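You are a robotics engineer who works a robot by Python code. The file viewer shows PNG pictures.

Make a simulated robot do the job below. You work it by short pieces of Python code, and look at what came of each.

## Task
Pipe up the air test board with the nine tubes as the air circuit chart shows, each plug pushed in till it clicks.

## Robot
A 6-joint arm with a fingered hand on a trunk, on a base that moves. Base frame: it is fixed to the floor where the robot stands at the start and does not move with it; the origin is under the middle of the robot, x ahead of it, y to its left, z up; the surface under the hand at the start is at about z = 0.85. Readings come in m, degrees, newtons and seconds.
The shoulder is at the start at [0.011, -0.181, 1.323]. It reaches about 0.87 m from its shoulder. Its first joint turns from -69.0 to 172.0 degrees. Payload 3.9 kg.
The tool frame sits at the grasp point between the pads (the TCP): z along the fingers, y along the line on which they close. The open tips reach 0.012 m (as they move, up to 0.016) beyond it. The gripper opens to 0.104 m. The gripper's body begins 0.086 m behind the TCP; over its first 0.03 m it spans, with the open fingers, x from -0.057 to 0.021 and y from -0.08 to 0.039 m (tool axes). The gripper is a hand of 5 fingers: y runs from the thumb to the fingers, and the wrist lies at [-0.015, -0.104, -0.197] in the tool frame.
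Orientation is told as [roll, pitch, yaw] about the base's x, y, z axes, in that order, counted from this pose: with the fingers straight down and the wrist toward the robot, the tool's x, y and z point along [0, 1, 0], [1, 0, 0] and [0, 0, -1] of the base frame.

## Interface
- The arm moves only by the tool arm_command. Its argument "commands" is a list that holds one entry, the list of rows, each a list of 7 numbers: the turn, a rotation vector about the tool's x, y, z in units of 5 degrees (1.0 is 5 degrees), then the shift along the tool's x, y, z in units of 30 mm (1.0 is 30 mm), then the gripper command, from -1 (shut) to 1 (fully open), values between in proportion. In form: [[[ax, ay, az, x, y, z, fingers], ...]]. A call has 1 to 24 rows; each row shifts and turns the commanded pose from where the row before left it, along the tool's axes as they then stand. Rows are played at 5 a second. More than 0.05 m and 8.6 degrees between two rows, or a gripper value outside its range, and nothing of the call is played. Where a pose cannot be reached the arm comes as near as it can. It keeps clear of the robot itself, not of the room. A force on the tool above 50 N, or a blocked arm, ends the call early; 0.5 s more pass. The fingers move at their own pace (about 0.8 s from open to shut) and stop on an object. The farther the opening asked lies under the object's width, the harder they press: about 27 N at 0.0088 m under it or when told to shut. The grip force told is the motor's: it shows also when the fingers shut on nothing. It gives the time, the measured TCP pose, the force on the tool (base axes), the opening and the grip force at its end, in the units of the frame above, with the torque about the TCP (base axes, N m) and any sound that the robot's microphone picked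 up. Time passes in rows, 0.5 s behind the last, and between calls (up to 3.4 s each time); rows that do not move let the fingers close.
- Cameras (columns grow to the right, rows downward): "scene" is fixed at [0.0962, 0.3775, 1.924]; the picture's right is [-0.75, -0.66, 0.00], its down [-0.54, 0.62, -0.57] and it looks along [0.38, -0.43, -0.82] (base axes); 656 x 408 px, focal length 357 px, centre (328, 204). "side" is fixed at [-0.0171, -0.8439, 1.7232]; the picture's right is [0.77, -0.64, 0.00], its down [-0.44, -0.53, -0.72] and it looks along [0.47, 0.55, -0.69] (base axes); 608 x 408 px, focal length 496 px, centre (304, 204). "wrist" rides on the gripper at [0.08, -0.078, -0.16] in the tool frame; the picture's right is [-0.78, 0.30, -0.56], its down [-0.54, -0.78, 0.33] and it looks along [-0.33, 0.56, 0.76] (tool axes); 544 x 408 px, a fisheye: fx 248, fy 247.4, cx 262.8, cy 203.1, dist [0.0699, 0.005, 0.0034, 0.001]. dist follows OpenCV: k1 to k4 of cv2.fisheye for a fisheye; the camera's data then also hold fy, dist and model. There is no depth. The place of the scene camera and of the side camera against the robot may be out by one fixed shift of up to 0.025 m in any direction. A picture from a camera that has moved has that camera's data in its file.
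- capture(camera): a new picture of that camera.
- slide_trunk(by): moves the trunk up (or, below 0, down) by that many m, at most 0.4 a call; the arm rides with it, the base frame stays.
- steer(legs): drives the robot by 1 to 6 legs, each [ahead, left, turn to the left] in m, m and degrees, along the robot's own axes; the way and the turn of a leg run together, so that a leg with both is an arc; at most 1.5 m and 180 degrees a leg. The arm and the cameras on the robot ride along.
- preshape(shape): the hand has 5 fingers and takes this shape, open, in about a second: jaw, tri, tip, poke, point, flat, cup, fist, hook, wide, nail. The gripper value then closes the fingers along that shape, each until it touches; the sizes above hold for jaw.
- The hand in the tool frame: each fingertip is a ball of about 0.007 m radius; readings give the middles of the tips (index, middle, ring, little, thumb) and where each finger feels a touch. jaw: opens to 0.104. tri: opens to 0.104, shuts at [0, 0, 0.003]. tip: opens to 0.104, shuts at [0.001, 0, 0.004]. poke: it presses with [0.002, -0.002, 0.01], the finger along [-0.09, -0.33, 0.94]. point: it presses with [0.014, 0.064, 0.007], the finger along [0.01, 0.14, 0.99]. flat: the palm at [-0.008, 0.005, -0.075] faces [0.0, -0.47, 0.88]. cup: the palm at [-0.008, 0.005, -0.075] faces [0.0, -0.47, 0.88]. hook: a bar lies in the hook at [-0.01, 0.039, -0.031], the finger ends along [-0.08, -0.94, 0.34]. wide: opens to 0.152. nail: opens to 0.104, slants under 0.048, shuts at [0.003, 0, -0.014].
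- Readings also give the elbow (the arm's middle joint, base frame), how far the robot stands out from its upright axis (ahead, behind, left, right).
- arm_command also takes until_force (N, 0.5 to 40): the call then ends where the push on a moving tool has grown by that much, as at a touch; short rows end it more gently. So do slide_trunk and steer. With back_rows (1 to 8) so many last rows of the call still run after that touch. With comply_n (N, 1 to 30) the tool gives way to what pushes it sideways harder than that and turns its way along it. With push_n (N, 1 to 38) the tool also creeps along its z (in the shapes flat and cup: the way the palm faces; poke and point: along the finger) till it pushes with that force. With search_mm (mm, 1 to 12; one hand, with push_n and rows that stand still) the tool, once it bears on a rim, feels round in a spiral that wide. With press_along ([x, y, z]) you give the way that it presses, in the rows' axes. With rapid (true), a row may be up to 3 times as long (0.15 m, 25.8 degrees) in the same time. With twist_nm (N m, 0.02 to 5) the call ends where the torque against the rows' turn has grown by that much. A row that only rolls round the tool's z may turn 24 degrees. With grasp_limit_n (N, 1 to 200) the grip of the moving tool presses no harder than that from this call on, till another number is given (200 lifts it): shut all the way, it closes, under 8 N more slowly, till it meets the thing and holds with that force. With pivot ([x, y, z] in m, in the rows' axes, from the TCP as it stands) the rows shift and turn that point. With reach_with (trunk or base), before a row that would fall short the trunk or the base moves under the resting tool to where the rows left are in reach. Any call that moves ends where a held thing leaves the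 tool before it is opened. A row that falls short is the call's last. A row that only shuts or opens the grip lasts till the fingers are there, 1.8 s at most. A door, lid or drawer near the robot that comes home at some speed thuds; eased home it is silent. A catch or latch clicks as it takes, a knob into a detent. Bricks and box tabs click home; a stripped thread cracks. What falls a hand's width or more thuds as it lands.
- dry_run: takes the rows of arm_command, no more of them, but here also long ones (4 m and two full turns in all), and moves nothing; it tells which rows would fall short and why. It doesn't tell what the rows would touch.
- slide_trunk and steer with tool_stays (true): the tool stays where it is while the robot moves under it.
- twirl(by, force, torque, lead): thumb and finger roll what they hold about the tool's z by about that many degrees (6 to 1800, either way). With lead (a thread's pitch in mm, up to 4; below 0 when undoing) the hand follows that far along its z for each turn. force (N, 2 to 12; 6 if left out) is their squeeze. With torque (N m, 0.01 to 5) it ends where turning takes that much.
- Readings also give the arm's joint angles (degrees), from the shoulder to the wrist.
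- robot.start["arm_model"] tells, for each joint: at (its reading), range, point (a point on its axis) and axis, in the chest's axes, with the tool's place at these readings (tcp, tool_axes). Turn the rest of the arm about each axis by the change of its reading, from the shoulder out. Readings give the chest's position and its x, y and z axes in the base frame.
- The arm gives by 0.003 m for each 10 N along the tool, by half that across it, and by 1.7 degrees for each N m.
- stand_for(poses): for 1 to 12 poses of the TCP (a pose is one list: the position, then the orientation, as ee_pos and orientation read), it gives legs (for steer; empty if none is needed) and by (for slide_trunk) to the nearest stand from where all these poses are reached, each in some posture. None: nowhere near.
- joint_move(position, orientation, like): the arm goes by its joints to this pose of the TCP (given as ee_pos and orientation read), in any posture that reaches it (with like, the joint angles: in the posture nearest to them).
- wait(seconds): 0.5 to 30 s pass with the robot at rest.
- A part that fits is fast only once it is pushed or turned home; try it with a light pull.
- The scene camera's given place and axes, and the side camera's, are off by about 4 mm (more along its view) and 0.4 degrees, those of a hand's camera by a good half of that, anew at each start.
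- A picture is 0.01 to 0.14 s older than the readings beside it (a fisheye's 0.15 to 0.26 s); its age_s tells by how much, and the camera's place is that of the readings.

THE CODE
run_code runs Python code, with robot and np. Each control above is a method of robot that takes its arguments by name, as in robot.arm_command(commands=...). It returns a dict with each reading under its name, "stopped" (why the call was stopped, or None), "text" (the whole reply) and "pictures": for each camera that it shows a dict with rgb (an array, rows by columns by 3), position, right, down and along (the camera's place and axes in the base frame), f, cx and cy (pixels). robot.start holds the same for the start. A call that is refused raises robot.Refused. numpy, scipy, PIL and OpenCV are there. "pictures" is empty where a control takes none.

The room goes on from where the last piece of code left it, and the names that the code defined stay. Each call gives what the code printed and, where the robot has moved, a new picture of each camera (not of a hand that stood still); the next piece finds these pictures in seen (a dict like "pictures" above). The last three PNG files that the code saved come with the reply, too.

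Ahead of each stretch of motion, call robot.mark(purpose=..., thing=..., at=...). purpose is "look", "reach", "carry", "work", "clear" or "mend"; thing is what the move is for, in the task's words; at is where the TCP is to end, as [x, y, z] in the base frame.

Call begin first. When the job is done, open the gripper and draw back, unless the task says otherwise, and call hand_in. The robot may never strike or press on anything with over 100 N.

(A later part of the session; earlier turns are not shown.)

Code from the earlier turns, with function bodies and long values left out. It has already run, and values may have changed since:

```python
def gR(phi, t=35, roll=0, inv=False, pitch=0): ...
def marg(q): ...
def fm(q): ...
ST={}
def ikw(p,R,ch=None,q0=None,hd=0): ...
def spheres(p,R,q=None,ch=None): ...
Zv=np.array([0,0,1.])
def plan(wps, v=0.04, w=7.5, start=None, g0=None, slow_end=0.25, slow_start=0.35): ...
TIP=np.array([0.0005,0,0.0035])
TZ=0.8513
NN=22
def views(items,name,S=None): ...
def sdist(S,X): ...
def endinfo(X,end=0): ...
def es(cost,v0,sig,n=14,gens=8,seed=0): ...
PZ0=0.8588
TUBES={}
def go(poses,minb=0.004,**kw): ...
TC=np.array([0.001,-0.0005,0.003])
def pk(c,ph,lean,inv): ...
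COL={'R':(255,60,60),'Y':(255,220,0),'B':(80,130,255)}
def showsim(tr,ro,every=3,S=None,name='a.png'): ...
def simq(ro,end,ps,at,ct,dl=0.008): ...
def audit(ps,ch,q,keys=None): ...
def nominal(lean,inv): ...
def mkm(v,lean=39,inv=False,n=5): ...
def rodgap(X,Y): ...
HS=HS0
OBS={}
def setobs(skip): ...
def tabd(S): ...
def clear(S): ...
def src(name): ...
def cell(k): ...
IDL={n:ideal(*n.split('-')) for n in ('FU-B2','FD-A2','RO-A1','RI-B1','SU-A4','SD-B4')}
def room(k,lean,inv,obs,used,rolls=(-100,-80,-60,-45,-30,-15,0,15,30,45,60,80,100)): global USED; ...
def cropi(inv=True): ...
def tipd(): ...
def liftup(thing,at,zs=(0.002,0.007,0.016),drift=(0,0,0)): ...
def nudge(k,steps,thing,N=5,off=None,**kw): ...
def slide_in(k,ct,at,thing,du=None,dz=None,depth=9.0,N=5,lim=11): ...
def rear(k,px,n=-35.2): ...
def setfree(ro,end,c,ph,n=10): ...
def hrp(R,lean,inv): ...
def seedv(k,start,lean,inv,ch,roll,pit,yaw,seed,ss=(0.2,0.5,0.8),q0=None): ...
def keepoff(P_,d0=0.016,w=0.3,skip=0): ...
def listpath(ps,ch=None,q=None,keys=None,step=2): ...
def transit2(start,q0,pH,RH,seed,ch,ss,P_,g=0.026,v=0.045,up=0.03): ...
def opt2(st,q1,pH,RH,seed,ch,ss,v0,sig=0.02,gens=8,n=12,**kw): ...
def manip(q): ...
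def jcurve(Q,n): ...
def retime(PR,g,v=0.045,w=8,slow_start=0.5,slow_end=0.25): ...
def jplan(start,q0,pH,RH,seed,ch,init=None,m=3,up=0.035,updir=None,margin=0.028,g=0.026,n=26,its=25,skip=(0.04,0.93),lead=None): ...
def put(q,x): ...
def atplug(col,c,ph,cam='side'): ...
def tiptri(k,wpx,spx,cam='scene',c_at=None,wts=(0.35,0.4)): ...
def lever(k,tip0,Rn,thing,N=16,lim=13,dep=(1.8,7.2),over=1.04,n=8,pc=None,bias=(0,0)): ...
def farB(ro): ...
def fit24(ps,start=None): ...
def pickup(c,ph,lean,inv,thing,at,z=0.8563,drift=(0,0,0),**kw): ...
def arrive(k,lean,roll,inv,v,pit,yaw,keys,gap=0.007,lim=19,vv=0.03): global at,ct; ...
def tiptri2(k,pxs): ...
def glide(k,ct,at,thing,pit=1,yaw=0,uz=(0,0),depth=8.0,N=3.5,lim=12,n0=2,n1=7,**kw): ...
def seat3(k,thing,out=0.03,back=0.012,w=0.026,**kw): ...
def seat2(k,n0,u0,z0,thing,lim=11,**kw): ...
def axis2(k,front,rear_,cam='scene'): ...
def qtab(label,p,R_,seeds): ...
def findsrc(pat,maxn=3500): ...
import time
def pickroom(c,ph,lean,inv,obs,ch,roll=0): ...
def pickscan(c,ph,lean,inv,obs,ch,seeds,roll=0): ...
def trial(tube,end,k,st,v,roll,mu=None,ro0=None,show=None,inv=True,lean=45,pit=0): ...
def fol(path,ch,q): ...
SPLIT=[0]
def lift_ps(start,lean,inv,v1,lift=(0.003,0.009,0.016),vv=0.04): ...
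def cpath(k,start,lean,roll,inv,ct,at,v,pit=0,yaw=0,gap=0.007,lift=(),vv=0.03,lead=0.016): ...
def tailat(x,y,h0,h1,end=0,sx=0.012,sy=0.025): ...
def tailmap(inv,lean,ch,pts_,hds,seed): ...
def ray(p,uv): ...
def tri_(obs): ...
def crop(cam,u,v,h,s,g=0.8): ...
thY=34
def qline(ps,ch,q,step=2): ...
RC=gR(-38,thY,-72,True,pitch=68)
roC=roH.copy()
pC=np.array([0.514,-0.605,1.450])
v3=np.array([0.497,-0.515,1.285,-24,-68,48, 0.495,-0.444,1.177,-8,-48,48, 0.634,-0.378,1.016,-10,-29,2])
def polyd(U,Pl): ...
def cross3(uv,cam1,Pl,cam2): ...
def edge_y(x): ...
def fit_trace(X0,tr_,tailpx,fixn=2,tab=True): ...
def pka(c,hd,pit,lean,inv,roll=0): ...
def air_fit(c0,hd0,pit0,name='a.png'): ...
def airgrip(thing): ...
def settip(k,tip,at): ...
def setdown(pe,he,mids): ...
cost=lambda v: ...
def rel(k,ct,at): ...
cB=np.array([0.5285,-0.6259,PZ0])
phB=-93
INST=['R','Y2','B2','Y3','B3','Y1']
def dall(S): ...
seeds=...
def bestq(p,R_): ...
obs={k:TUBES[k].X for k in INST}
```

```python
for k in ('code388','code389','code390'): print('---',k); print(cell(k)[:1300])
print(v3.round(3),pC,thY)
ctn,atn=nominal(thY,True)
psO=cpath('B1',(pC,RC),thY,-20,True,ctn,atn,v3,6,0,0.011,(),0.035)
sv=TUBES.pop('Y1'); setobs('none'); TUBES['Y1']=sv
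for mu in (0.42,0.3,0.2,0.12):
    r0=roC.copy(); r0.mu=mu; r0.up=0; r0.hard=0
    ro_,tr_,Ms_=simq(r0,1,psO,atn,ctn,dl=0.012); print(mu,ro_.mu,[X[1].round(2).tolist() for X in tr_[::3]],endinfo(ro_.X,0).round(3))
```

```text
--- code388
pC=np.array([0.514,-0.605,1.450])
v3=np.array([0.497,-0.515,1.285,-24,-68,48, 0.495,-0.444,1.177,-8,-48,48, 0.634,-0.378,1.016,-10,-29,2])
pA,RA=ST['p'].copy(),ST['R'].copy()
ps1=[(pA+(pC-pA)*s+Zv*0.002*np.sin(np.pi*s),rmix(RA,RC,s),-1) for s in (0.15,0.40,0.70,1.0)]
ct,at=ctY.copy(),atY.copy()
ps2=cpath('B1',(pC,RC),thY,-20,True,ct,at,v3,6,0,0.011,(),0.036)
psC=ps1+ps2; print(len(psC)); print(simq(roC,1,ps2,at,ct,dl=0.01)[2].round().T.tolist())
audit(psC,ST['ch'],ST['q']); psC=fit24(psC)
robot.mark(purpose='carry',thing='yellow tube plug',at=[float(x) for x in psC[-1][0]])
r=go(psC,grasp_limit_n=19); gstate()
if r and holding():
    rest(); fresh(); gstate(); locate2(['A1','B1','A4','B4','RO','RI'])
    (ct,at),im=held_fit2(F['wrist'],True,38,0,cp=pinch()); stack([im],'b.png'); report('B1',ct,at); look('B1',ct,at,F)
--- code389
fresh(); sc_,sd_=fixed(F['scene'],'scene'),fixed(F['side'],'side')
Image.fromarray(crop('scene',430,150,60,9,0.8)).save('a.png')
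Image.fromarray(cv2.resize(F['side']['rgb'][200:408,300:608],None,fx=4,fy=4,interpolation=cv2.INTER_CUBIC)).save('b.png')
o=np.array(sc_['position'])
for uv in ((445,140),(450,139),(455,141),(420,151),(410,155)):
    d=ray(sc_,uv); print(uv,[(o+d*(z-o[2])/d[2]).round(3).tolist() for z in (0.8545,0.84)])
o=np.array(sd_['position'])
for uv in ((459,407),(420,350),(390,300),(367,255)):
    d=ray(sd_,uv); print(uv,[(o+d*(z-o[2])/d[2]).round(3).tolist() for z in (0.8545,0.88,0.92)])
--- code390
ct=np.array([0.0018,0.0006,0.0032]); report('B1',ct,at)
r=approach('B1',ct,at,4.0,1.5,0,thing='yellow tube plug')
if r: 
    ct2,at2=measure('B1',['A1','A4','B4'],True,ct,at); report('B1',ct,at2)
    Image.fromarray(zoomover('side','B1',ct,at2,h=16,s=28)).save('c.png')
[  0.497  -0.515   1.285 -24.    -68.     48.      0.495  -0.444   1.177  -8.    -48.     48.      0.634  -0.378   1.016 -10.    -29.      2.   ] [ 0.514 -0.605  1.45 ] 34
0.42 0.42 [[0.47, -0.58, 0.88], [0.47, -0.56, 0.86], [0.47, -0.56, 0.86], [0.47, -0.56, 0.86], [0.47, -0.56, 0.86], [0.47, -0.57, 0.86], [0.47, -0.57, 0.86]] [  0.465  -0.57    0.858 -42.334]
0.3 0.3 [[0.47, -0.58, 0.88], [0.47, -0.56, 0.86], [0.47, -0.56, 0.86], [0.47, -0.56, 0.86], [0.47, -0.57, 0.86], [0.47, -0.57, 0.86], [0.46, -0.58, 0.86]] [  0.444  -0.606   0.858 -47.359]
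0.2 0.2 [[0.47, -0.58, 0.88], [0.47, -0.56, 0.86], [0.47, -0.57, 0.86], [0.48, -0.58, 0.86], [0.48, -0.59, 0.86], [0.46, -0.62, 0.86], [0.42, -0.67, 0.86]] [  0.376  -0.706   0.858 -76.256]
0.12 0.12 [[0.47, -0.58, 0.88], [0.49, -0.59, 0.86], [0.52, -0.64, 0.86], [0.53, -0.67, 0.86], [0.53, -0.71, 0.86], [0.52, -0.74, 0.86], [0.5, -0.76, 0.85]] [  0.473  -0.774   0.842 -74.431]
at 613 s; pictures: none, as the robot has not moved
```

```python
sv=TUBES.pop('Y1'); setobs('none'); TUBES['Y1']=sv
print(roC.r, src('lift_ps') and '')
def muv(tip,plug,tube,end=0):
    m=np.full(NN,float(tube)); m[[0,-1]]=tip; m[[1,-2]]=plug; return m
for mu in ((0.08,0.42,0.42),(0.12,0.42,0.42),(0.12,0.25,0.42),(0.12,0.12,0.42),(0.15,0.15,0.42)):
    r0=roC.copy(); r0.mu=muv(*mu); r0.up=0; r0.hard=0
    ro_,tr_,Ms_=simq(r0,1,psO,atn,ctn,dl=0.012); print(mu,[X[1].round(2).tolist() for X in tr_[::3]],endinfo(ro_.X,0).round(3))
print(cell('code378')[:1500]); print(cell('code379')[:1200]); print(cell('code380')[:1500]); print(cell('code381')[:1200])
```

```text
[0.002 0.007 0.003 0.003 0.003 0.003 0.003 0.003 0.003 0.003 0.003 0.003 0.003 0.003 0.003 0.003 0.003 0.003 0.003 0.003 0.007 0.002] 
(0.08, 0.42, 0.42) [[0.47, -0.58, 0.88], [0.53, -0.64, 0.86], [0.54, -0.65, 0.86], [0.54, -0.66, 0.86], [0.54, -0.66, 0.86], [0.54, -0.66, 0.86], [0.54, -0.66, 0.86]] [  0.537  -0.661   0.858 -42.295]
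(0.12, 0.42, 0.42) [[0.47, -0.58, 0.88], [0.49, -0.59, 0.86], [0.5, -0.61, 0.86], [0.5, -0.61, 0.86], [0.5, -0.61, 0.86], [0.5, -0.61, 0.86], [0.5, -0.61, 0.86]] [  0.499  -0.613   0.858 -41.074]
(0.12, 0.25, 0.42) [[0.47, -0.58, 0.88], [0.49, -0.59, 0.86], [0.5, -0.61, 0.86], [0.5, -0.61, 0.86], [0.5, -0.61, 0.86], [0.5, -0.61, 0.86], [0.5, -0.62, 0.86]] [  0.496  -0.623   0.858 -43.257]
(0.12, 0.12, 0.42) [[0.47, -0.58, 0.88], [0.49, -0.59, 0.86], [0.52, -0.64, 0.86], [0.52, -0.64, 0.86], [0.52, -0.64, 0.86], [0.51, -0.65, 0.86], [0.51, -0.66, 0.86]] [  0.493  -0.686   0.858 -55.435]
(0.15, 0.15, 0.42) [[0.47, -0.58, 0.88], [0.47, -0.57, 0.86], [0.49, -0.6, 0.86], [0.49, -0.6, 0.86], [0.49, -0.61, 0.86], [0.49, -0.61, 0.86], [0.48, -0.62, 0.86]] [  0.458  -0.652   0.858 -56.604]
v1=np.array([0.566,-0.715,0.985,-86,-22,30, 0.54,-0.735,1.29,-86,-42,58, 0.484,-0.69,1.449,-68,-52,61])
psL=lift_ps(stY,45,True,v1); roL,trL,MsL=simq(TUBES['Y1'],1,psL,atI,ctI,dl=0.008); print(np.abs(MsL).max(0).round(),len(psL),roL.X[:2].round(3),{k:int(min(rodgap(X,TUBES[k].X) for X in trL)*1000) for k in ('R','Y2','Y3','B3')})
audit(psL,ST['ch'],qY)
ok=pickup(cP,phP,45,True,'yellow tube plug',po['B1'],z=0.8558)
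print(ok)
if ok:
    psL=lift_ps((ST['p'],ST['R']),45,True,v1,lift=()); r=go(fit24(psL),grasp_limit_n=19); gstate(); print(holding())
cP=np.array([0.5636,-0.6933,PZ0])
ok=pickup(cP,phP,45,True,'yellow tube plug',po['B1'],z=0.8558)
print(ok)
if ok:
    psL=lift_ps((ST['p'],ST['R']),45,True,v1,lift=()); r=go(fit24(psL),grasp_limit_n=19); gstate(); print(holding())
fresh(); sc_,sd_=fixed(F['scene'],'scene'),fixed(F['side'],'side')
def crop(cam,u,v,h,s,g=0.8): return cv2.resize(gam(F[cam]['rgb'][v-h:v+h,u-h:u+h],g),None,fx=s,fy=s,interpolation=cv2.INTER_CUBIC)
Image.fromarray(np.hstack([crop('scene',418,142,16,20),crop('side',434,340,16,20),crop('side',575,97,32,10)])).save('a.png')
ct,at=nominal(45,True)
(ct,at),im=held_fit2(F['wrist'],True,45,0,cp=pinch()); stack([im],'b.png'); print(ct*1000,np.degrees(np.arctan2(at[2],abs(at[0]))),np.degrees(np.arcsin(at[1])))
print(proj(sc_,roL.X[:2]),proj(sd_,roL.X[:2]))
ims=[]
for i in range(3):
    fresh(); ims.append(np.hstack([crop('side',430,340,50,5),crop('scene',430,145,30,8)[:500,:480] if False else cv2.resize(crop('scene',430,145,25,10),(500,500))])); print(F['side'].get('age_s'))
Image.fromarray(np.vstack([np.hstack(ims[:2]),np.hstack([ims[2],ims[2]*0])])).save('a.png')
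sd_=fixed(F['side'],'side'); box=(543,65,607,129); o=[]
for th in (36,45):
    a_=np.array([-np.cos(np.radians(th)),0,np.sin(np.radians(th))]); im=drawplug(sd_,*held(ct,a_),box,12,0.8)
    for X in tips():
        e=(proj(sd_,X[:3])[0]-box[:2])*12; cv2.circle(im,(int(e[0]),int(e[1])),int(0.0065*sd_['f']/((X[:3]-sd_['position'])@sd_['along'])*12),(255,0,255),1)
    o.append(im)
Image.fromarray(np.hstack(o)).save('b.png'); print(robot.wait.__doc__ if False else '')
at 613 s; pictures: none, as the robot has not moved
```

```python
TUBES['B1'].r[0]=0.002; TUBES['B1'].r[-1]=0.002
LB=49; RgB=gR(phB+9,LB,3,True); stB=(np.r_[cB[:2],0.8575]-RgB@TC,RgB); qB=bestq(*stB); print(fm(qB))
ctn,atn=nominal(LB,True)
vL=np.array([0.535,-0.70,0.93,-82,-12,18, 0.53,-0.745,1.22,-80,-42,54, 0.49,-0.66,1.455,-55,-62,62])
psL=lift_ps(stB,LB,True,vL); setobs('B1'); r0=TUBES['B1'].copy(); r0.up=0; r0.hard=0
roL,trL,MsL=simq(r0,1,psL,atn,ctn,dl=0.01); print(MsL.round().T.astype(int).tolist(),len(psL),roL.X[:2].round(3),{k:int(min(rodgap(X,TUBES[k].X) for X in trL)*1000) for k in INST})
audit(psL,ST['ch'],qB,keys=INST); qline(psL,ST['ch'],qB,step=3); print([X[1].round(2).tolist() for X in trL[::2]])
showsim(trL,roL,every=2)
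```

```text
[13, 24, 87, -18, -51, -11]
[[9, 11, 14, 13, 13, 12, 12, 12, 12, 11, 11, 10, 9, 8, 9, 8, 8, 7, 6, 8, 10], [-10, -9, -8, -7, -7, -7, -8, -9, -9, -10, -11, -11, -12, -13, -15, -16, -17, -19, -20, -23, -23]] 21 [[ 0.468 -0.623  0.86 ]
 [ 0.468 -0.624  0.89 ]] {'R': 36, 'Y2': 50, 'B2': 55, 'Y3': 70, 'B3': 76, 'Y1': 65}
rows 21 err 0.0000 margin 43 maxdq 7 board 0.070 table 0.012 plugs 0.073 j2 20 j4 75 end [67, 20, 86, -52, -68, -103] {'Y1': (-43, 6)}
0 [ 0.53 -0.62  0.86] [13, 24, 87, -17, -52, -11] e0.000 m0.37
3 [ 0.53 -0.64  0.89] [16, 25, 88, -18, -55, -16] e0.000 m0.39
6 [ 0.53 -0.7   0.97] [25, 26, 82, -28, -62, -32] e0.000 m0.37
9 [ 0.53 -0.72  1.08] [36, 26, 76, -42, -67, -46] e0.000 m0.35
12 [ 0.53 -0.72  1.2 ] [45, 26, 76, -51, -68, -60] e0.000 m0.35
15 [ 0.51 -0.7   1.31] [53, 25, 81, -54, -69, -78] e0.000 m0.36
18 [ 0.5  -0.67  1.42] [63, 22, 85, -53, -68, -97] e0.000 m0.37
[[0.57, -0.06, 0.86], [0.57, -0.06, 0.86], [0.56, -0.1, 0.86], [0.56, -0.15, 0.86], [0.55, -0.2, 0.86], [0.55, -0.26, 0.86], [0.55, -0.3, 0.86], [0.54, -0.36, 0.86], [0.53, -0.42, 0.87], [0.51, -0.51, 0.88], [0.47, -0.61, 0.89]]
at 613 s; pictures: a.png
```

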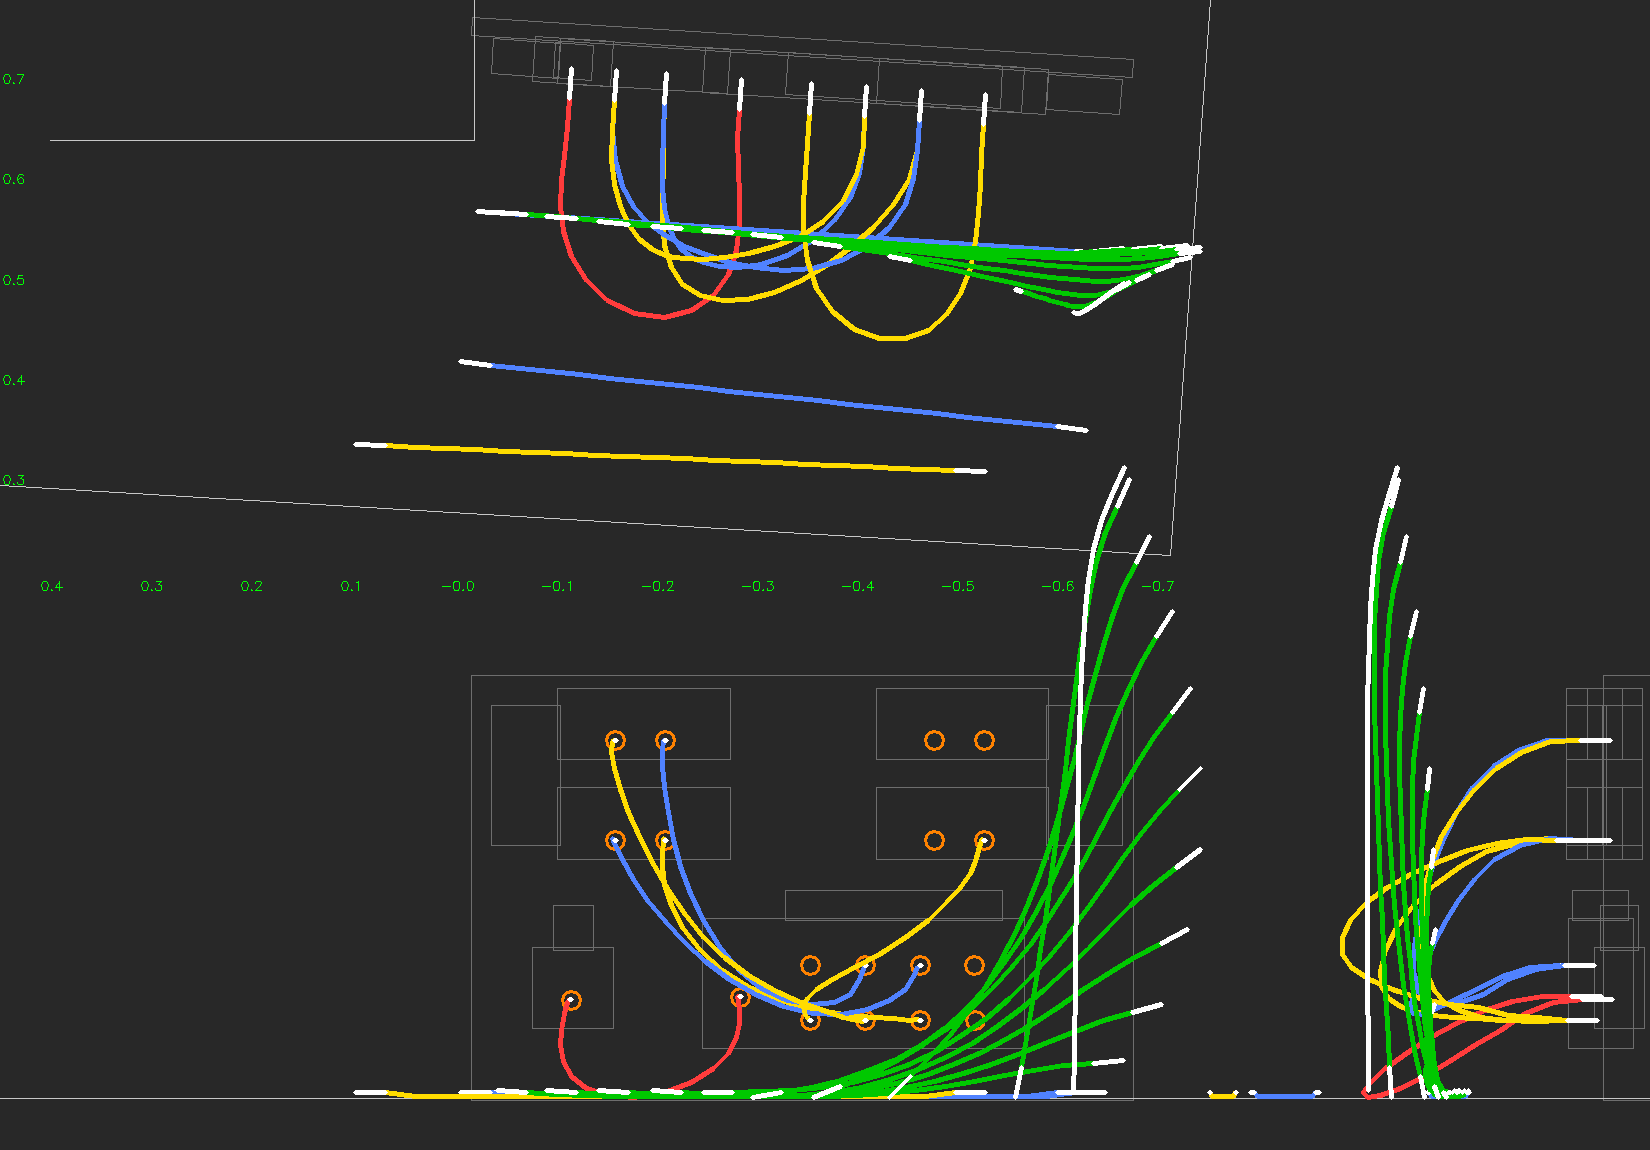

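```python
LD=39; ctD,atD=nominal(LD,True)
def hang(top,base_=roL):
    p=np.array(top[:3]); R_=gR(top[3],LD,top[4],True,pitch=top[5]); ro=base_.copy(); OBS.clear(); c=p+R_@ctD
    ro.X+=c+Zv*0.03-ro.X[-2]; ro.hold(1,c+Zv*0.03,R_@atD)
    for i in range(8): ro.step(its=5,visc=0.02)
    ro.X-=Zv*0.03; ro.hold(1,c,R_@atD); ro.step(); ro.step(); return (p,R_),ro
qTop=ikw(psL[-1][0],psL[-1][1],ST['ch'],put(qB,np.array([67,20,86,-52,-68,-103.])))[0]
def tailc(ro):
    e=endinfo(ro.X,0)
    return (max(0,-0.70-e[1])/0.03)**2+(max(0,0.41-e[0],e[0]-0.54)/0.025)**2+(max(0,e[1]+0.60)/0.02)**2+(max(0,-100-e[3],e[3]+30)/12)**2
MUS=(0.12,muv(0.12,0.25,0.42))
def dcost(v,verbose=False):
    st,ro=hang(v[:6]); tot=0
    for mu in MUS:
        r0=ro.copy(); r0.mu=mu
        c=cc6('B1',1,'A1',st,LD,True,ST['ch'],v[6:],-32,pit=5,q0=qTop,gap=0.011,vv=0.036,far=tailc,lift=(),ro0=r0,cap=(15,40),verbose=verbose)
        if not verbose: tot+=c/2
    return c if verbose else tot
SPLIT[0]=0
vD=np.array([0.47,-0.63,1.452,-45,-68,66, 0.46,-0.52,1.30,-24,-68,48, 0.47,-0.42,1.18,-8,-50,46, 0.625,-0.372,1.05,-8,-34,6])
t_=time.time(); print(dcost(vD),time.time()-t_); o_=dcost(vD,True); qline(o_[0],ST['ch'],qTop)
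```

```text
31.392357843508282 1.1697039604187012
cost 55.37 len 0.61 pen 1.46 hook 0.01 (up 0.005 hard 0.15) hand 0.00
 pivot [5, 3, 2, 2, 3, 3, 4, 6, 6, 7, 8, 11, 15, 19, 22, 23, 22, 20, 19] 
 other [-11, -10, -11, -15, -18, -18, -20, -20, -19, -19, -19, -19, -20, -19, -18, -18, -17, -13, -9] far end [  0.415  -0.738   0.852 -84.143]
 hand-tube [118, 115, 117, 125, 137, 153, 162, 156, 144, 136, 132, 108, 89, 78, 72, 70, 58, 39, 31] 
 plug-tube [345, 317, 288, 260, 233, 207, 184, 164, 146, 130, 119, 115, 118, 117, 88, 62, 46, 43, 37] 
 tip [254, 239, 227, 215, 205, 196, 190, 187, 182, 170, 152, 129, 105, 81, 58, 35, 24, 20, 8] 
 own tube [55, 54, 53, 52, 52, 52, 52, 53, 54, 54, 56, 57, 59, 62, 63, 64, 64, 64, 64] [('Y2', 15, [-0.02, -0.02, 0.04]), ('B2', 15, [-0.02, -0.01, 0.03]), ('B3', 16, [-0.0, -0.0, 0.01]), ('Y1', 16, [-0.01, 0.06, -0.01])]
rows 19 err 0.0000 margin 7 maxdq 8 board 0.029 table 0.072 plugs 0.039 j2 -11 j4 91 end [43, -2, 91, 7, -95, -106] {}
cost 7.41 len 0.61 pen 1.46 hook 0.00 (up 0.000 hard 0.12) hand 0.00
 pivot [5, 3, 2, 2, 3, 2, 2, 2, 1, 0, 0, 1, 3, 6, 9, 11, 9, 5, 4] 
 other [-11, -10, -11, -15, -18, -17, -18, -19, -18, -18, -19, -21, -22, -24, -25, -25, -25, -23, -18] far end [  0.45   -0.641   0.858 -62.388]
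 hand-tube [118, 115, 117, 125, 137, 153, 162, 156, 144, 136, 132, 108, 89, 78, 72, 70, 58, 39, 31] 
 plug-tube [345, 317, 288, 260, 233, 207, 184, 164, 146, 130, 119, 115, 118, 117, 88, 62, 46, 43, 37] 
 tip [254, 239, 227, 215, 205, 196, 190, 187, 182, 170, 152, 129, 105, 81, 58, 35, 24, 20, 8] 
 own tube [55, 54, 53, 52, 52, 52, 52, 52, 51, 51, 51, 51, 52, 53, 55, 56, 55, 53, 54] [('Y2', 14, [-0.04, -0.03, 0.06]), ('B2', 15, [-0.01, -0.0, 0.02]), ('B3', 15, [-0.01, -0.01, 0.01]), ('Y3', 16, [-0.0, -0.0, 0.0])]
rows 19 err 0.0000 margin 7 maxdq 8 board 0.029 table 0.072 plugs 0.039 j2 -11 j4 91 end [43, -2, 91, 7, -95, -106] {}
0 [ 0.47 -0.62  1.44] [65, 15, 96, -52, -76, -106] e0.000 m0.41
2 [ 0.47 -0.58  1.38] [58, 10, 109, -47, -83, -114] e0.000 m0.42
4 [ 0.46 -0.54  1.33] [51, 3, 119, -43, -88, -120] e0.000 m0.39
6 [ 0.46 -0.49  1.27] [44, -4, 129, -39, -90, -125] e0.000 m0.32
8 [ 0.47 -0.45  1.22] [35, -10, 136, -30, -90, -126] e0.000 m0.26
10 [ 0.5  -0.42  1.16] [32, -10, 134, -20, -94, -122] e0.000 m0.26
12 [ 0.55 -0.4   1.12] [36, -7, 123, -12, -99, -114] e0.000 m0.31
14 [ 0.6  -0.38  1.07] [42, -4, 107, -3, -103, -107] e0.000 m0.38
16 [ 0.63 -0.36  1.01] [43, -2, 96, 5, -100, -105] e0.000 m0.44
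18 [ 0.64 -0.36  0.98] [43, -2, 91, 7, -95, -106] e0.000 m0.46
at 613 s; pictures: a.png
```

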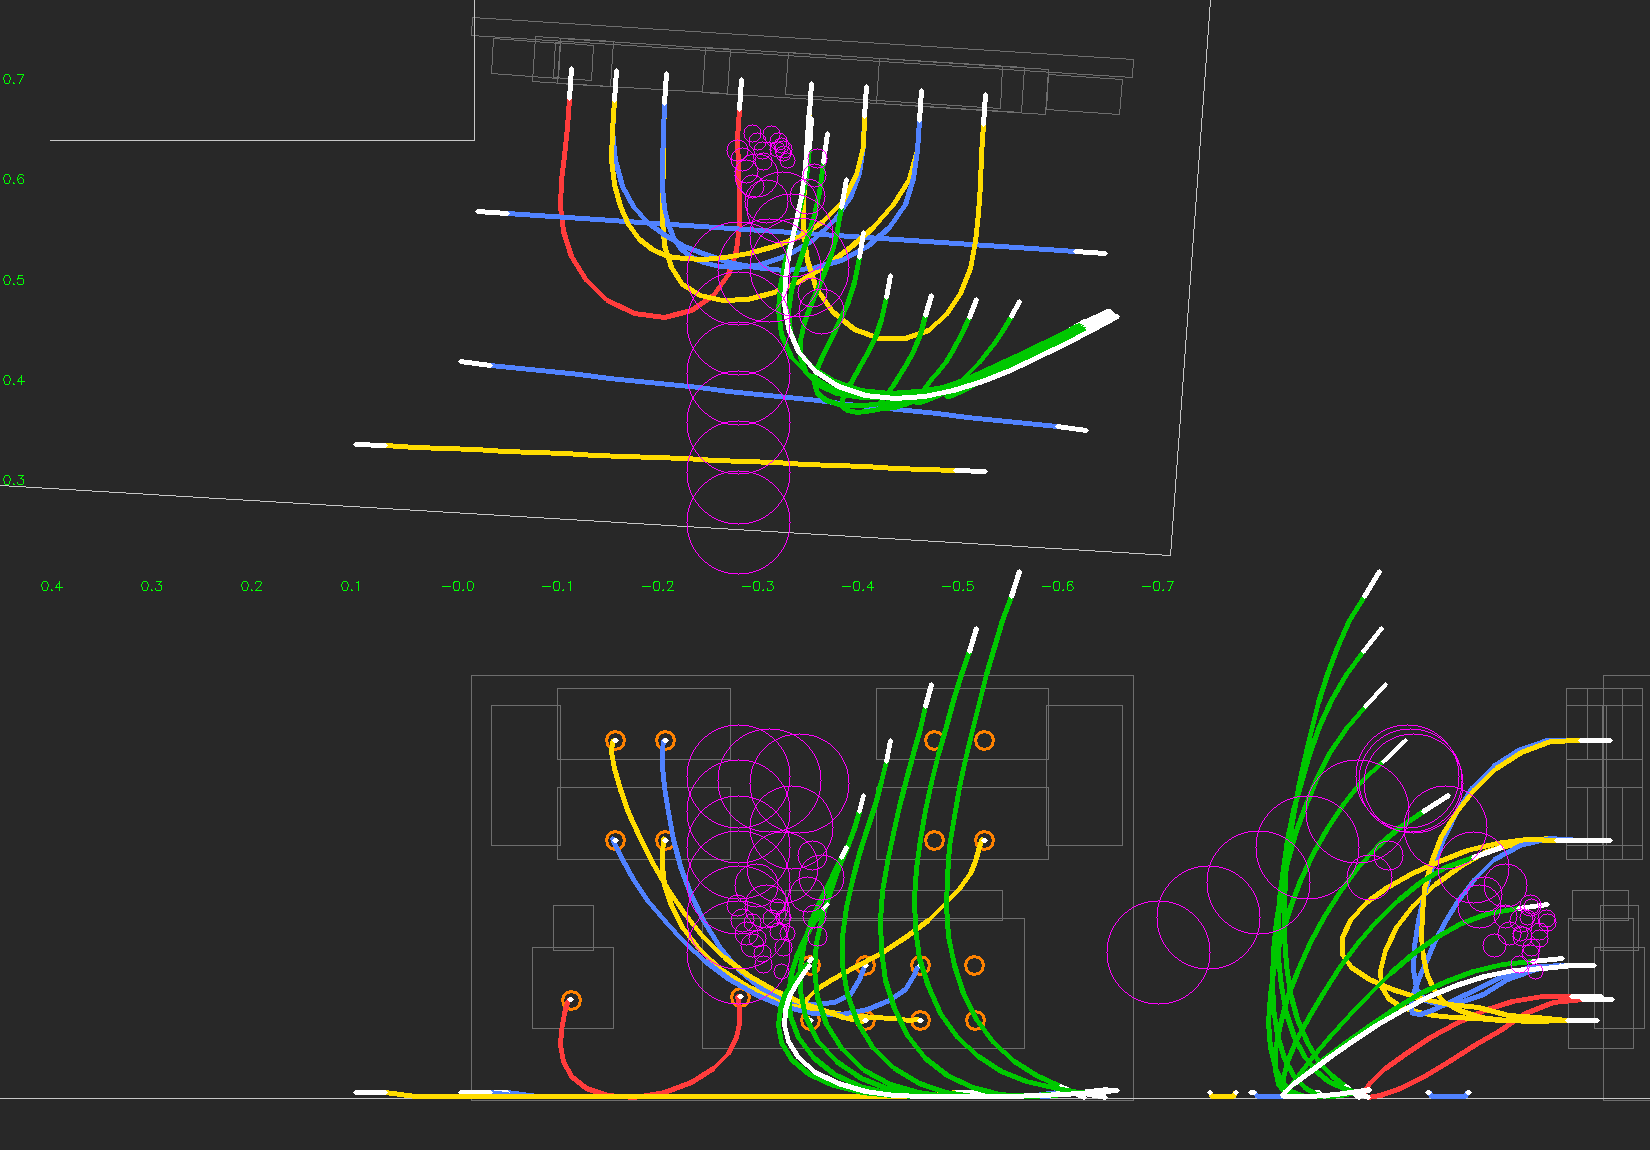

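```python
RLA=-42; PTA=12
def dcost(v,verbose=False):
    st,ro=hang(v[:6]); tot=0
    for mu in MUS:
        r0=ro.copy(); r0.mu=mu
        c=cc6('B1',1,'A1',st,LD,True,ST['ch'],v[6:],RLA,pit=PTA,q0=qTop,gap=0.011,vv=0.036,far=tailc,lift=(),ro0=r0,cap=(18,40),verbose=verbose)
        if not verbose: tot+=c/2
    return c if verbose else tot
vD=np.array([0.475,-0.62,1.452,-45,-68,66, 0.47,-0.52,1.30,-24,-68,50, 0.49,-0.43,1.19,-10,-58,48, 0.62,-0.375,1.05,-12,-48,20])
t_=time.time(); print(dcost(vD)); best=es(dcost,vD,[0.01,0.012,0.0005,5,5,2]+[0.012,0.015,0.012,6,6,4]*2+[0.008,0.008,0.012,5,5,4],n=10,gens=8); print(best[0],best[1].round(3).tolist(),time.time()-t_)
vD=best[1].copy(); o_=dcost(vD,True); qline(o_[0],ST['ch'],qTop)
```

```text
26.296817488138796
6.124788207480449 [0.494, -0.632, 1.452, -30.828, -76.905, 64.809, 0.465, -0.508, 1.304, -20.948, -63.329, 54.299, 0.51, -0.438, 1.201, -10.717, -52.2, 46.657, 0.632, -0.398, 1.028, -13.778, -40.731, 15.41] 68.61124610900879
cost 8.30 len 0.60 pen 0.00 hook 0.26 (up 0.026 hard 0.25) hand 0.00
 pivot [4, 2, 1, 1, 3, 3, 4, 6, 6, 6, 6, 7, 8, 9, 10, 11, 13, 13, 12] 
 other [-12, -10, -11, -13, -16, -16, -18, -19, -19, -19, -19, -19, -19, -18, -19, -19, -16, -9, -4] far end [  0.431  -0.751   0.852 -81.976]
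 hand-tube [116, 113, 115, 123, 136, 153, 163, 157, 141, 127, 119, 112, 101, 90, 67, 46, 30, 20, 9] 
 plug-tube [341, 314, 286, 260, 234, 210, 186, 163, 141, 122, 106, 98, 97, 101, 69, 41, 30, 37, 33] 
 tip [239, 226, 214, 205, 195, 186, 176, 165, 151, 135, 117, 98, 79, 59, 45, 26, 21, 19, 8] 
 own tube [54, 54, 53, 52, 52, 52, 53, 54, 54, 54, 54, 55, 56, 57, 58, 59, 61, 62, 63] [('Y2', 15, [-0.03, -0.03, 0.06]), ('B2', 15, [-0.03, -0.01, 0.05]), ('B3', 16, [-0.01, -0.01, 0.03]), ('Y3', 16, [-0.0, -0.01, 0.01]), ('Y1', 16, [-0.0, 0.06, -0.03])]
rows 19 err 0.0000 margin 14 maxdq 7 board 0.032 table 0.072 plugs 0.030 j2 -8 j4 92 end [38, -8, 92, -8, -85, -113] {'B3': (9, 18)}
cost 3.95 len 0.60 pen 0.00 hook 0.00 (up 0.000 hard 0.21) hand 0.00
 pivot [4, 2, 1, 1, 3, 2, 2, 3, 1, -1, -2, -3, -4, -4, -4, -4, -5, -7, -6] 
 other [-12, -10, -11, -13, -16, -16, -17, -18, -18, -18, -19, -20, -21, -23, -25, -25, -22, -16, -11] far end [  0.47   -0.649   0.858 -59.873]
 hand-tube [116, 113, 115, 123, 136, 153, 163, 157, 141, 127, 119, 112, 101, 90, 67, 46, 30, 20, 9] 
 plug-tube [341, 314, 286, 260, 234, 210, 186, 163, 141, 122, 106, 98, 97, 101, 69, 41, 30, 37, 33] 
 tip [239, 226, 214, 205, 195, 186, 176, 165, 151, 135, 117, 98, 79, 59, 45, 26, 21, 19, 8] 
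 own tube [54, 54, 53, 52, 52, 52, 52, 52, 51, 50, 50, 49, 48, 48, 48, 48, 48, 48, 50] [('Y2', 15, [-0.04, -0.04, 0.07]), ('B2', 15, [-0.02, -0.01, 0.04]), ('B3', 16, [-0.02, -0.01, 0.03]), ('Y3', 16, [-0.01, -0.01, 0.02])]
rows 19 err 0.0000 margin 14 maxdq 7 board 0.032 table 0.072 plugs 0.030 j2 -8 j4 92 end [38, -8, 92, -8, -85, -113] {'B3': (9, 18)}
0 [ 0.49 -0.62  1.44] [64, 16, 97, -45, -73, -110] e0.000 m0.40
2 [ 0.48 -0.58  1.39] [57, 11, 110, -41, -80, -114] e0.000 m0.41
4 [ 0.48 -0.53  1.33] [50, 5, 121, -38, -84, -118] e0.000 m0.37
6 [ 0.48 -0.49  1.28] [43, -3, 128, -34, -86, -121] e0.000 m0.32
8 [ 0.5  -0.46  1.22] [37, -7, 130, -28, -85, -121] e0.000 m0.30
10 [ 0.53 -0.43  1.17] [34, -8, 126, -23, -86, -118] e0.000 m0.32
12 [ 0.57 -0.42  1.11] [35, -7, 116, -19, -88, -113] e0.000 m0.37
14 [ 0.61 -0.4   1.06] [37, -6, 105, -14, -88, -109] e0.000 m0.42
16 [ 0.63 -0.37  1.  ] [38, -7, 96, -10, -88, -109] e0.000 m0.45
18 [ 0.64 -0.35  0.98] [38, -8, 92, -8, -85, -113] e0.000 m0.46
at 613 s; pictures: a.png
```

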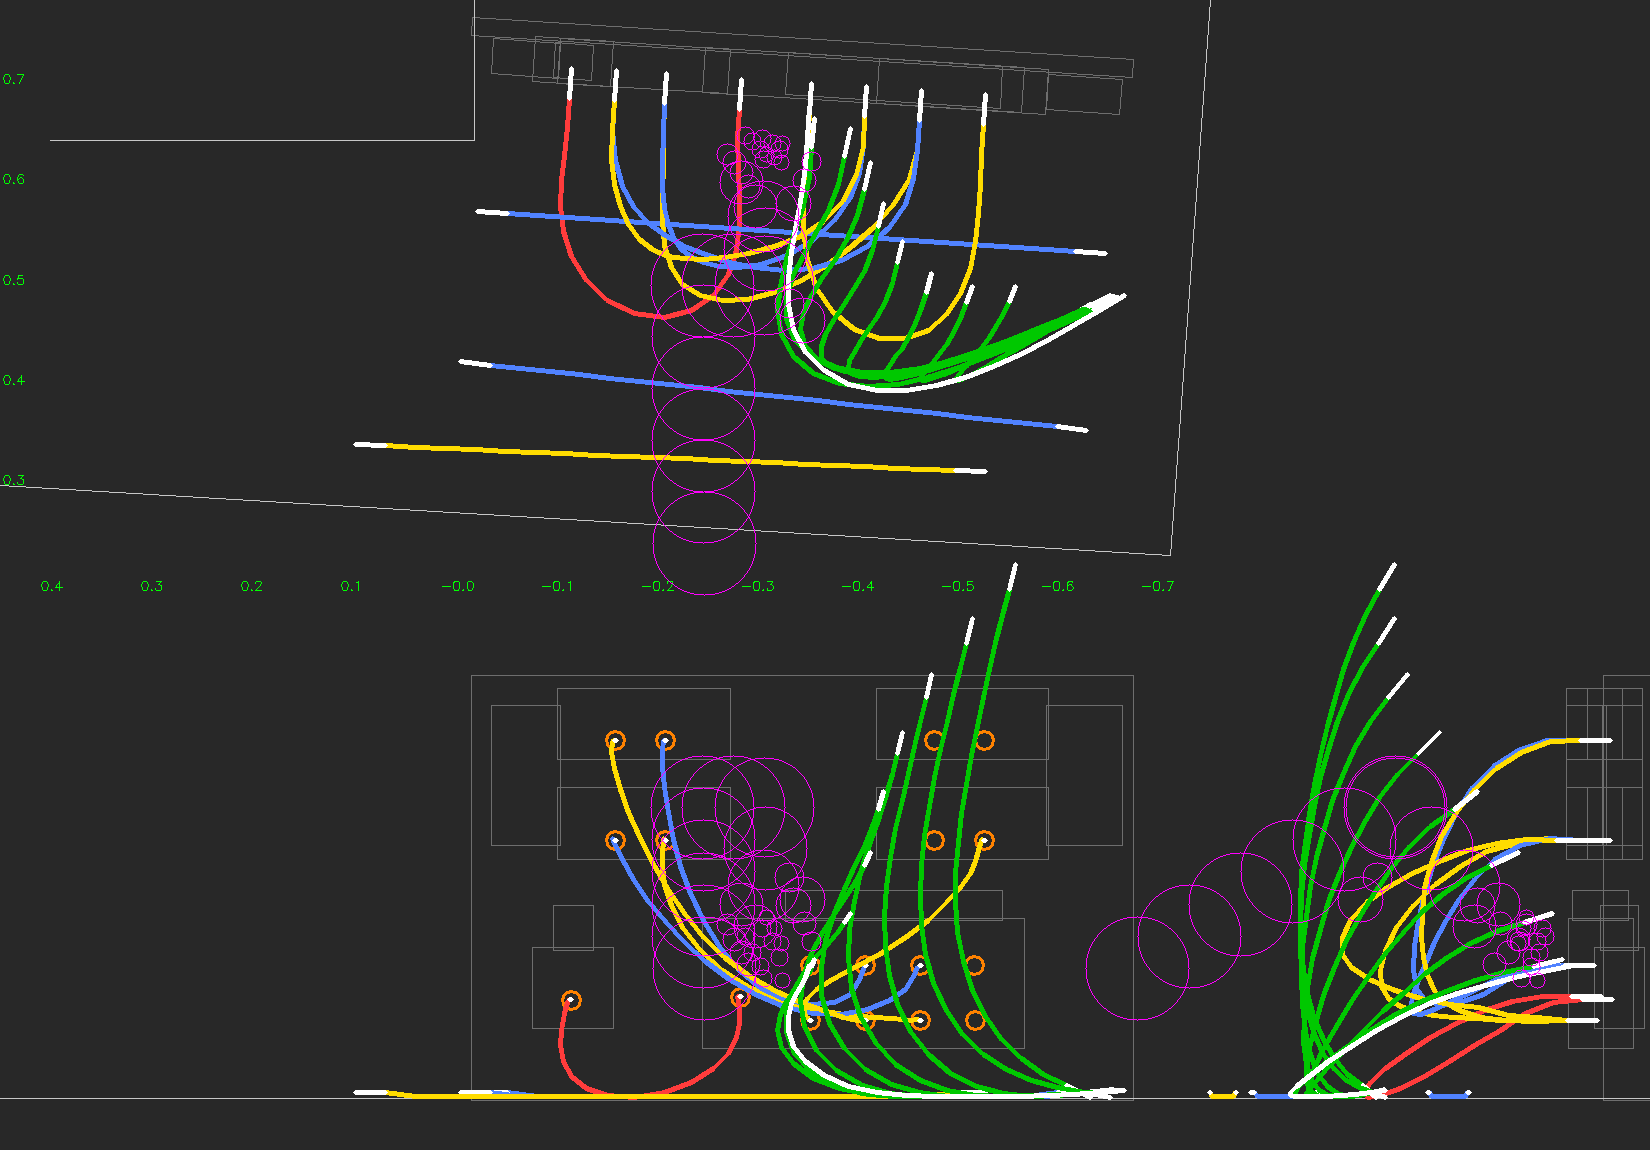

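```python
pTop=vD[:3].copy(); RTop=gR(vD[3],LD,vD[4],True,pitch=vD[5])
ct45,at45=nominal(44,True)
def liftpath(start,v,lift=(0.003,0.009,0.016),drift=np.array([-0.3,-0.7,0]),vv=0.04):
    L=[(start[0]+Zv*z+drift*max(0,z-0.003),start[1],-1) for z in lift]
    return L+plan([(np.array(m[0],float),m[1],-1) for m in mkm(v,LB,True,6)]+[(pTop,RTop,-1)],v=vv,w=7.5,start=L[-1][:2] if L else start,g0=-1,slow_start=0.5 if L else 0.35,slow_end=0.2)
def lcost(v,verbose=False,start=None,lift=(0.003,0.009,0.016)):
    st=stB if start is None else start; ps=liftpath(st,v,lift); q=qB.copy(); pen=0; hd=[]
    for p,R_,g in ps:
        q1,e=ikw(p,R_,ST['ch'],q); S=spheres(p,R_,q1); b,t=clear(S)
        if e>0.003: return 80+e*100
        d=min(sdist(S,TUBES[k].X) for k in INST); hd.append(d); big=S[S[:,3]>0.02]
        pen+=(max(0,0.008-d)/0.008)**2+(max(0,0.02-b)/0.005)**2+(max(0,0.02-tabd(big).min())/0.005)**2+(max(0,0.15-manip(q1))/0.03)**2+(max(0,10-marg(q1))/4)**2+(max(0,np.abs(q1-q).max()-14)/5)**2; q=q1
    setobs('B1'); r0=TUBES['B1'].copy(); r0.up=0; r0.hard=0; ro,tr,Ms=simq(r0,1,ps,at45,ct45,dl=0.014)
    gap=np.array([min(rodgap(X,TUBES[k].X) for k in INST) for X in tr]); L=np.hypot(Ms[:,0]/17,Ms[:,1]/40)
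    P_=np.array([st[0]]+[p for p,_,_ in ps]); ln=np.linalg.norm(np.diff(P_,axis=0),axis=1).sum()
    c=pen+10*(np.maximum(0,L[3:]-0.6)**2).sum()+((np.maximum(0,0.025-gap)/0.01)**2).sum()+8*ln+0.05*len(ps)
    if verbose:
        print('cost %.2f pen %.2f len %.2f'%(c,pen,ln),Ms.round().T.astype(int).tolist(),'\n hand',(np.array(hd)*1000).round().astype(int).tolist(),'\n gap',(gap*1000).round().astype(int).tolist(),ro.X[:2].round(3)); audit(ps,ST['ch'],qB,keys=INST); showsim(tr,ro,every=2); return ps,ro,tr
    return c
vL=np.array([0.49,-0.71,0.92,-80,-10,18, 0.48,-0.76,1.15,-72,-42,50])
t_=time.time(); print(lcost(vL)); best=es(lcost,vL,[0.015,0.015,0.015,6,6,5, 0.02,0.02,0.03,8,8,5],n=12,gens=10); print(best[0],best[1].round(3).tolist(),time.time()-t_)
vL=best[1].copy(); oL=lcost(vL,True); qline(oL[0],ST['ch'],qB,step=3)
```

```text
35.56183663325076
11.235678614624474 [0.505, -0.675, 0.907, -81.255, 1.821, 11.047, 0.455, -0.703, 1.097, -53.882, -36.516, 48.895] 42.583855390548706
cost 11.24 pen 5.16 len 0.62 [[0, 5, 8, 8, 7, 6, 5, 3, 2, 2, 1, 2, 2, 1, 2, 3, 4, 4, 3, 4, 6], [-12, -9, -8, -9, -11, -13, -15, -17, -18, -19, -20, -20, -20, -20, -20, -20, -20, -20, -21, -22, -23]] 
 hand [-2, -2, -3, 8, 16, 22, 28, 34, 39, 41, 45, 56, 75, 99, 113, 118, 118, 115, 113, 115, 119] 
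 gap [36, 36, 36, 42, 55, 55, 53, 52, 51, 49, 49, 51, 57, 55, 58, 56, 49, 46, 43, 56, 71] [[ 0.465 -0.595  0.856]
 [ 0.465 -0.596  0.887]]
rows 21 err 0.0000 margin 33 maxdq 9 board 0.105 table 0.012 plugs 0.119 j2 17 j4 87 end [66, 17, 93, -47, -71, -108] {'Y1': (-3, 2)}
0 [ 0.53 -0.62  0.86] [13, 24, 87, -17, -52, -11] e0.000 m0.37
3 [ 0.52 -0.65  0.89] [11, 29, 91, -17, -52, -13] e0.000 m0.38
6 [ 0.49 -0.68  0.97] [5, 37, 99, -23, -54, -21] e0.000 m0.35
9 [ 0.47 -0.69  1.07] [5, 44, 107, -26, -61, -36] e0.000 m0.26
12 [ 0.47 -0.68  1.19] [18, 41, 111, -27, -70, -61] e0.000 m0.25
15 [ 0.48 -0.66  1.3 ] [40, 30, 108, -33, -75, -87] e0.000 m0.35
18 [ 0.49 -0.64  1.41] [60, 20, 98, -43, -73, -105] e0.000 m0.40
at 613 s; pictures: a.png
```

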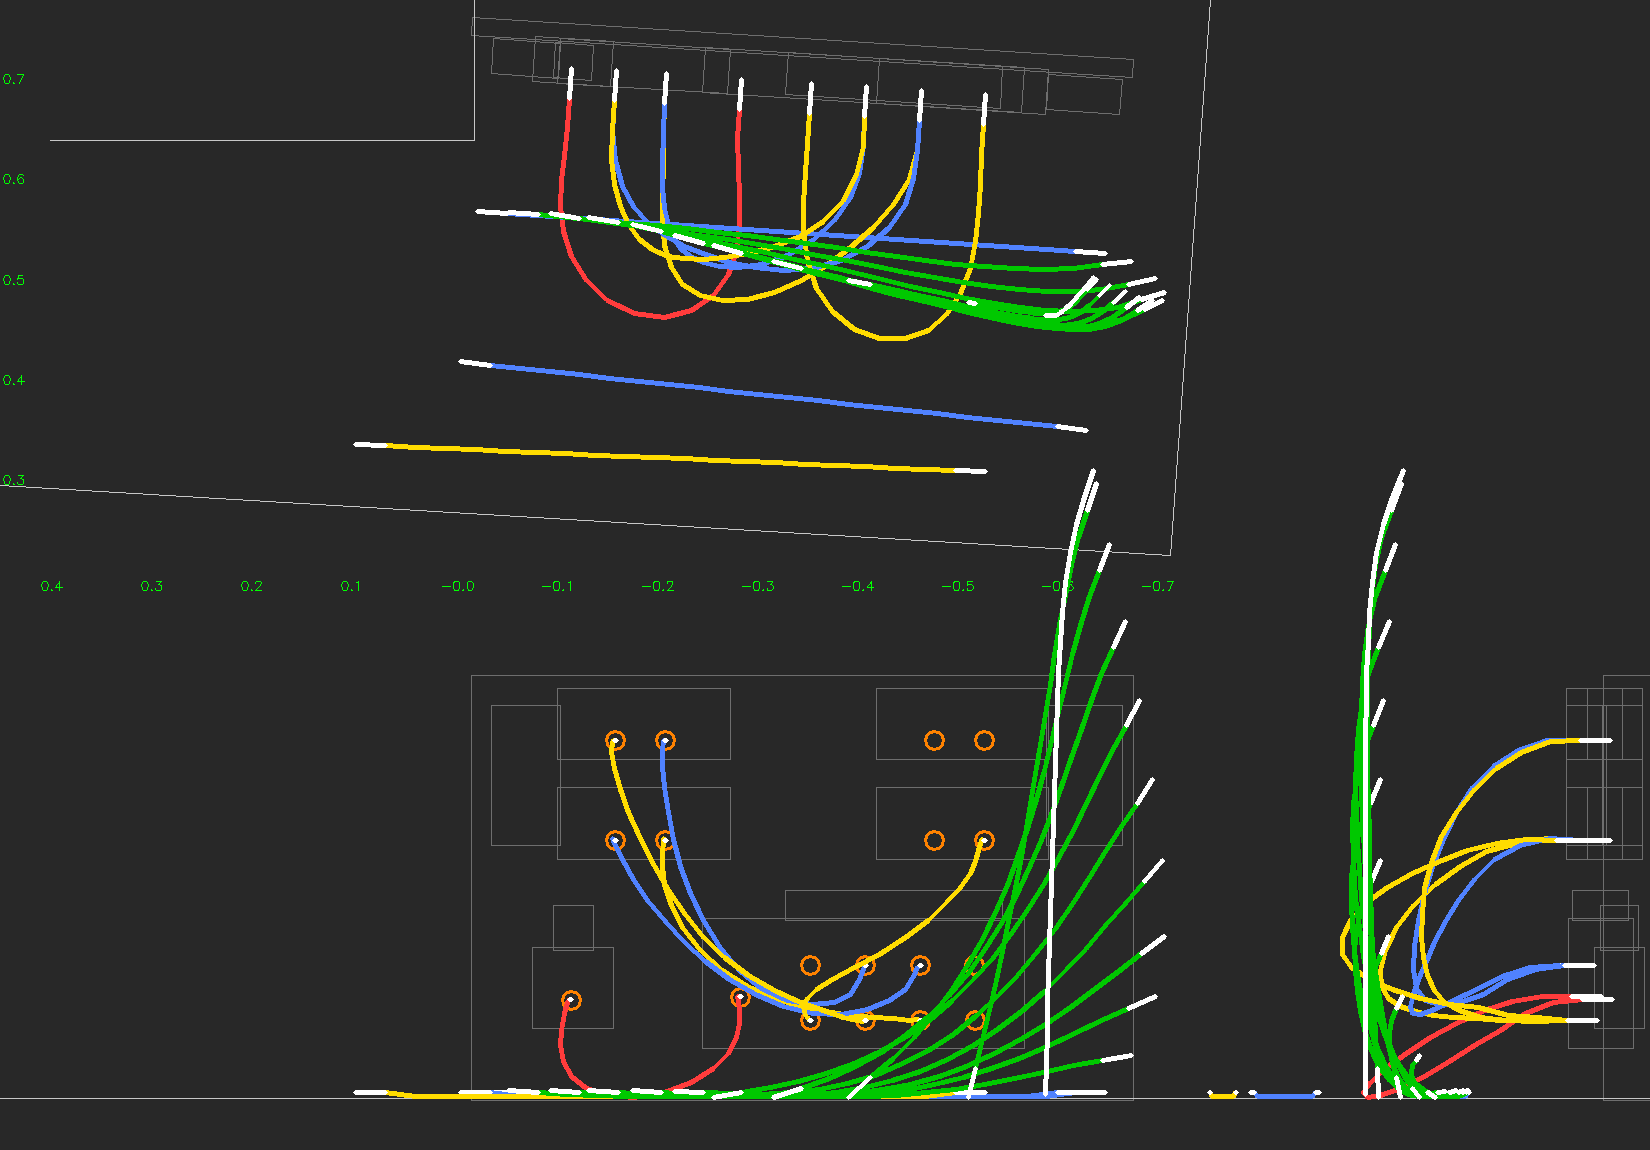

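```python
pH=np.r_[cB[0]-0.004,cB[1]-0.012,PZ0+0.022]-RgB@TIP; RH=RgB
print(dall(spheres(pH,RH,ikw(pH,RH,ST['ch'],qB)[0])))
ud=np.array([-0.5,-0.6,0.62]); ud/=np.linalg.norm(ud)
psT=jplan((ST['p'],ST['R']),ST['q'],pH,RH,qB,ST['ch'],m=3,init=[0.57,-0.53,1.17, 0.50,-0.66,1.13, 0.48,-0.69,1.0],updir=ud,up=0.05,margin=0.028,lead=np.array([-0.015,0.003,0.02]))
psT=fit24(psT); print(len(psT))
q=ST['q'].copy(); o=[]
for p,R_,g in psT:
    q,e=ikw(p,R_,ST['ch'],q); o.append(dall(spheres(p,R_,q)))
print(o)
```

```text
Y1 -6
cost 7.78 len 0.48 min manip 0.201
rows 19 err 0.0000 margin 15 maxdq 13 board 0.048 table 0.032 plugs 0.038 j2 1 j4 88 end [13, 27, 90, -14, -54, -12] {'Y1': (-6, 18)}
0 [ 0.611 -0.503  1.131] [50, 1, 88, -32, -96, -140] {'Y1': 27}
2 [ 0.587 -0.516  1.15 ] [49, 5, 98, -23, -99, -130] {'Y1': 28}
4 [ 0.561 -0.545  1.158] [45, 13, 107, -12, -100, -114] {'Y1': 29}
6 [ 0.522 -0.608  1.137] [30, 31, 115, -1, -89, -91] {'Y1': 28}
8 [ 0.499 -0.651  1.069] [8, 45, 114, -3, -67, -66] {'Y1': 31}
10 [ 0.483 -0.667  0.992] [-4, 49, 109, -9, -52, -43] {}
12 [ 0.479 -0.677  0.956] [-3, 46, 104, -9, -50, -30] {}
14 [ 0.484 -0.678  0.931] [1, 42, 100, -9, -52, -20] {}
16 [ 0.501 -0.663  0.906] [8, 35, 95, -10, -54, -13] {'Y1': 19}
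18 [ 0.524 -0.636  0.883] [13, 27, 90, -14, -54, -12] {'Y1': -6}
19
['Y1 27', 'Y1 27', 'Y1 28', 'Y1 28', 'Y1 29', 'Y1 28', 'Y1 28', 'Y1 30', 'Y1 31', 'Y1 38', 'Y1 55', 'Y1 68', 'Y1 67', 'Y1 60', 'Y1 50', 'Y1 37', 'Y1 19', 'Y1 1', 'Y1 -6']
at 613 s; pictures: none, as the robot has not moved
```

```python
robot.mark(purpose='reach',thing='blue tube plug',at=[float(x) for x in pH])
r=go(psT)
if r:
    cW,phW,X_=atplug('b',cB,phB,'side'); print(X_)
```

```text
rows 19 ikerr 0.0000 limit margin 15 maxdq 13 board 0.048 table 0.032 min j4 88 min|j6| 50 end [13, 27, 90, -14, -54, -12]
t 617.3 p [0.5214, -0.635, 0.8829] o [-49.0, -3.1, 5.9] F [-0.2, -0.3, 0.3] w 0.0267 0.0 q [12, 27, 92, -14, -55, -12] | joints allow a turn about the tool's z of: [150.0, -150.0] / stops so far: 1, the hardest at 84 N
   off goal mm [-2.7  0.6 -0.6] deg [ 0.  -0.1 -0.1]
plug [ 0.5266 -0.6208  0.8588] heading -92.8 [-1.9  5.1  0.2]
refined [ 0.5262 -0.6205  0.8588] heading -92.2 [-0.4  0.4  0.6 -0.1 -0.5  0. ] cost 0.12
tri [ 0.5296 -0.6254  0.8568] [0.0, 0.1]
[ 0.5296 -0.6254  0.8568]
at 618 s; pictures: scene, wrist, side, b.png, a.png
```

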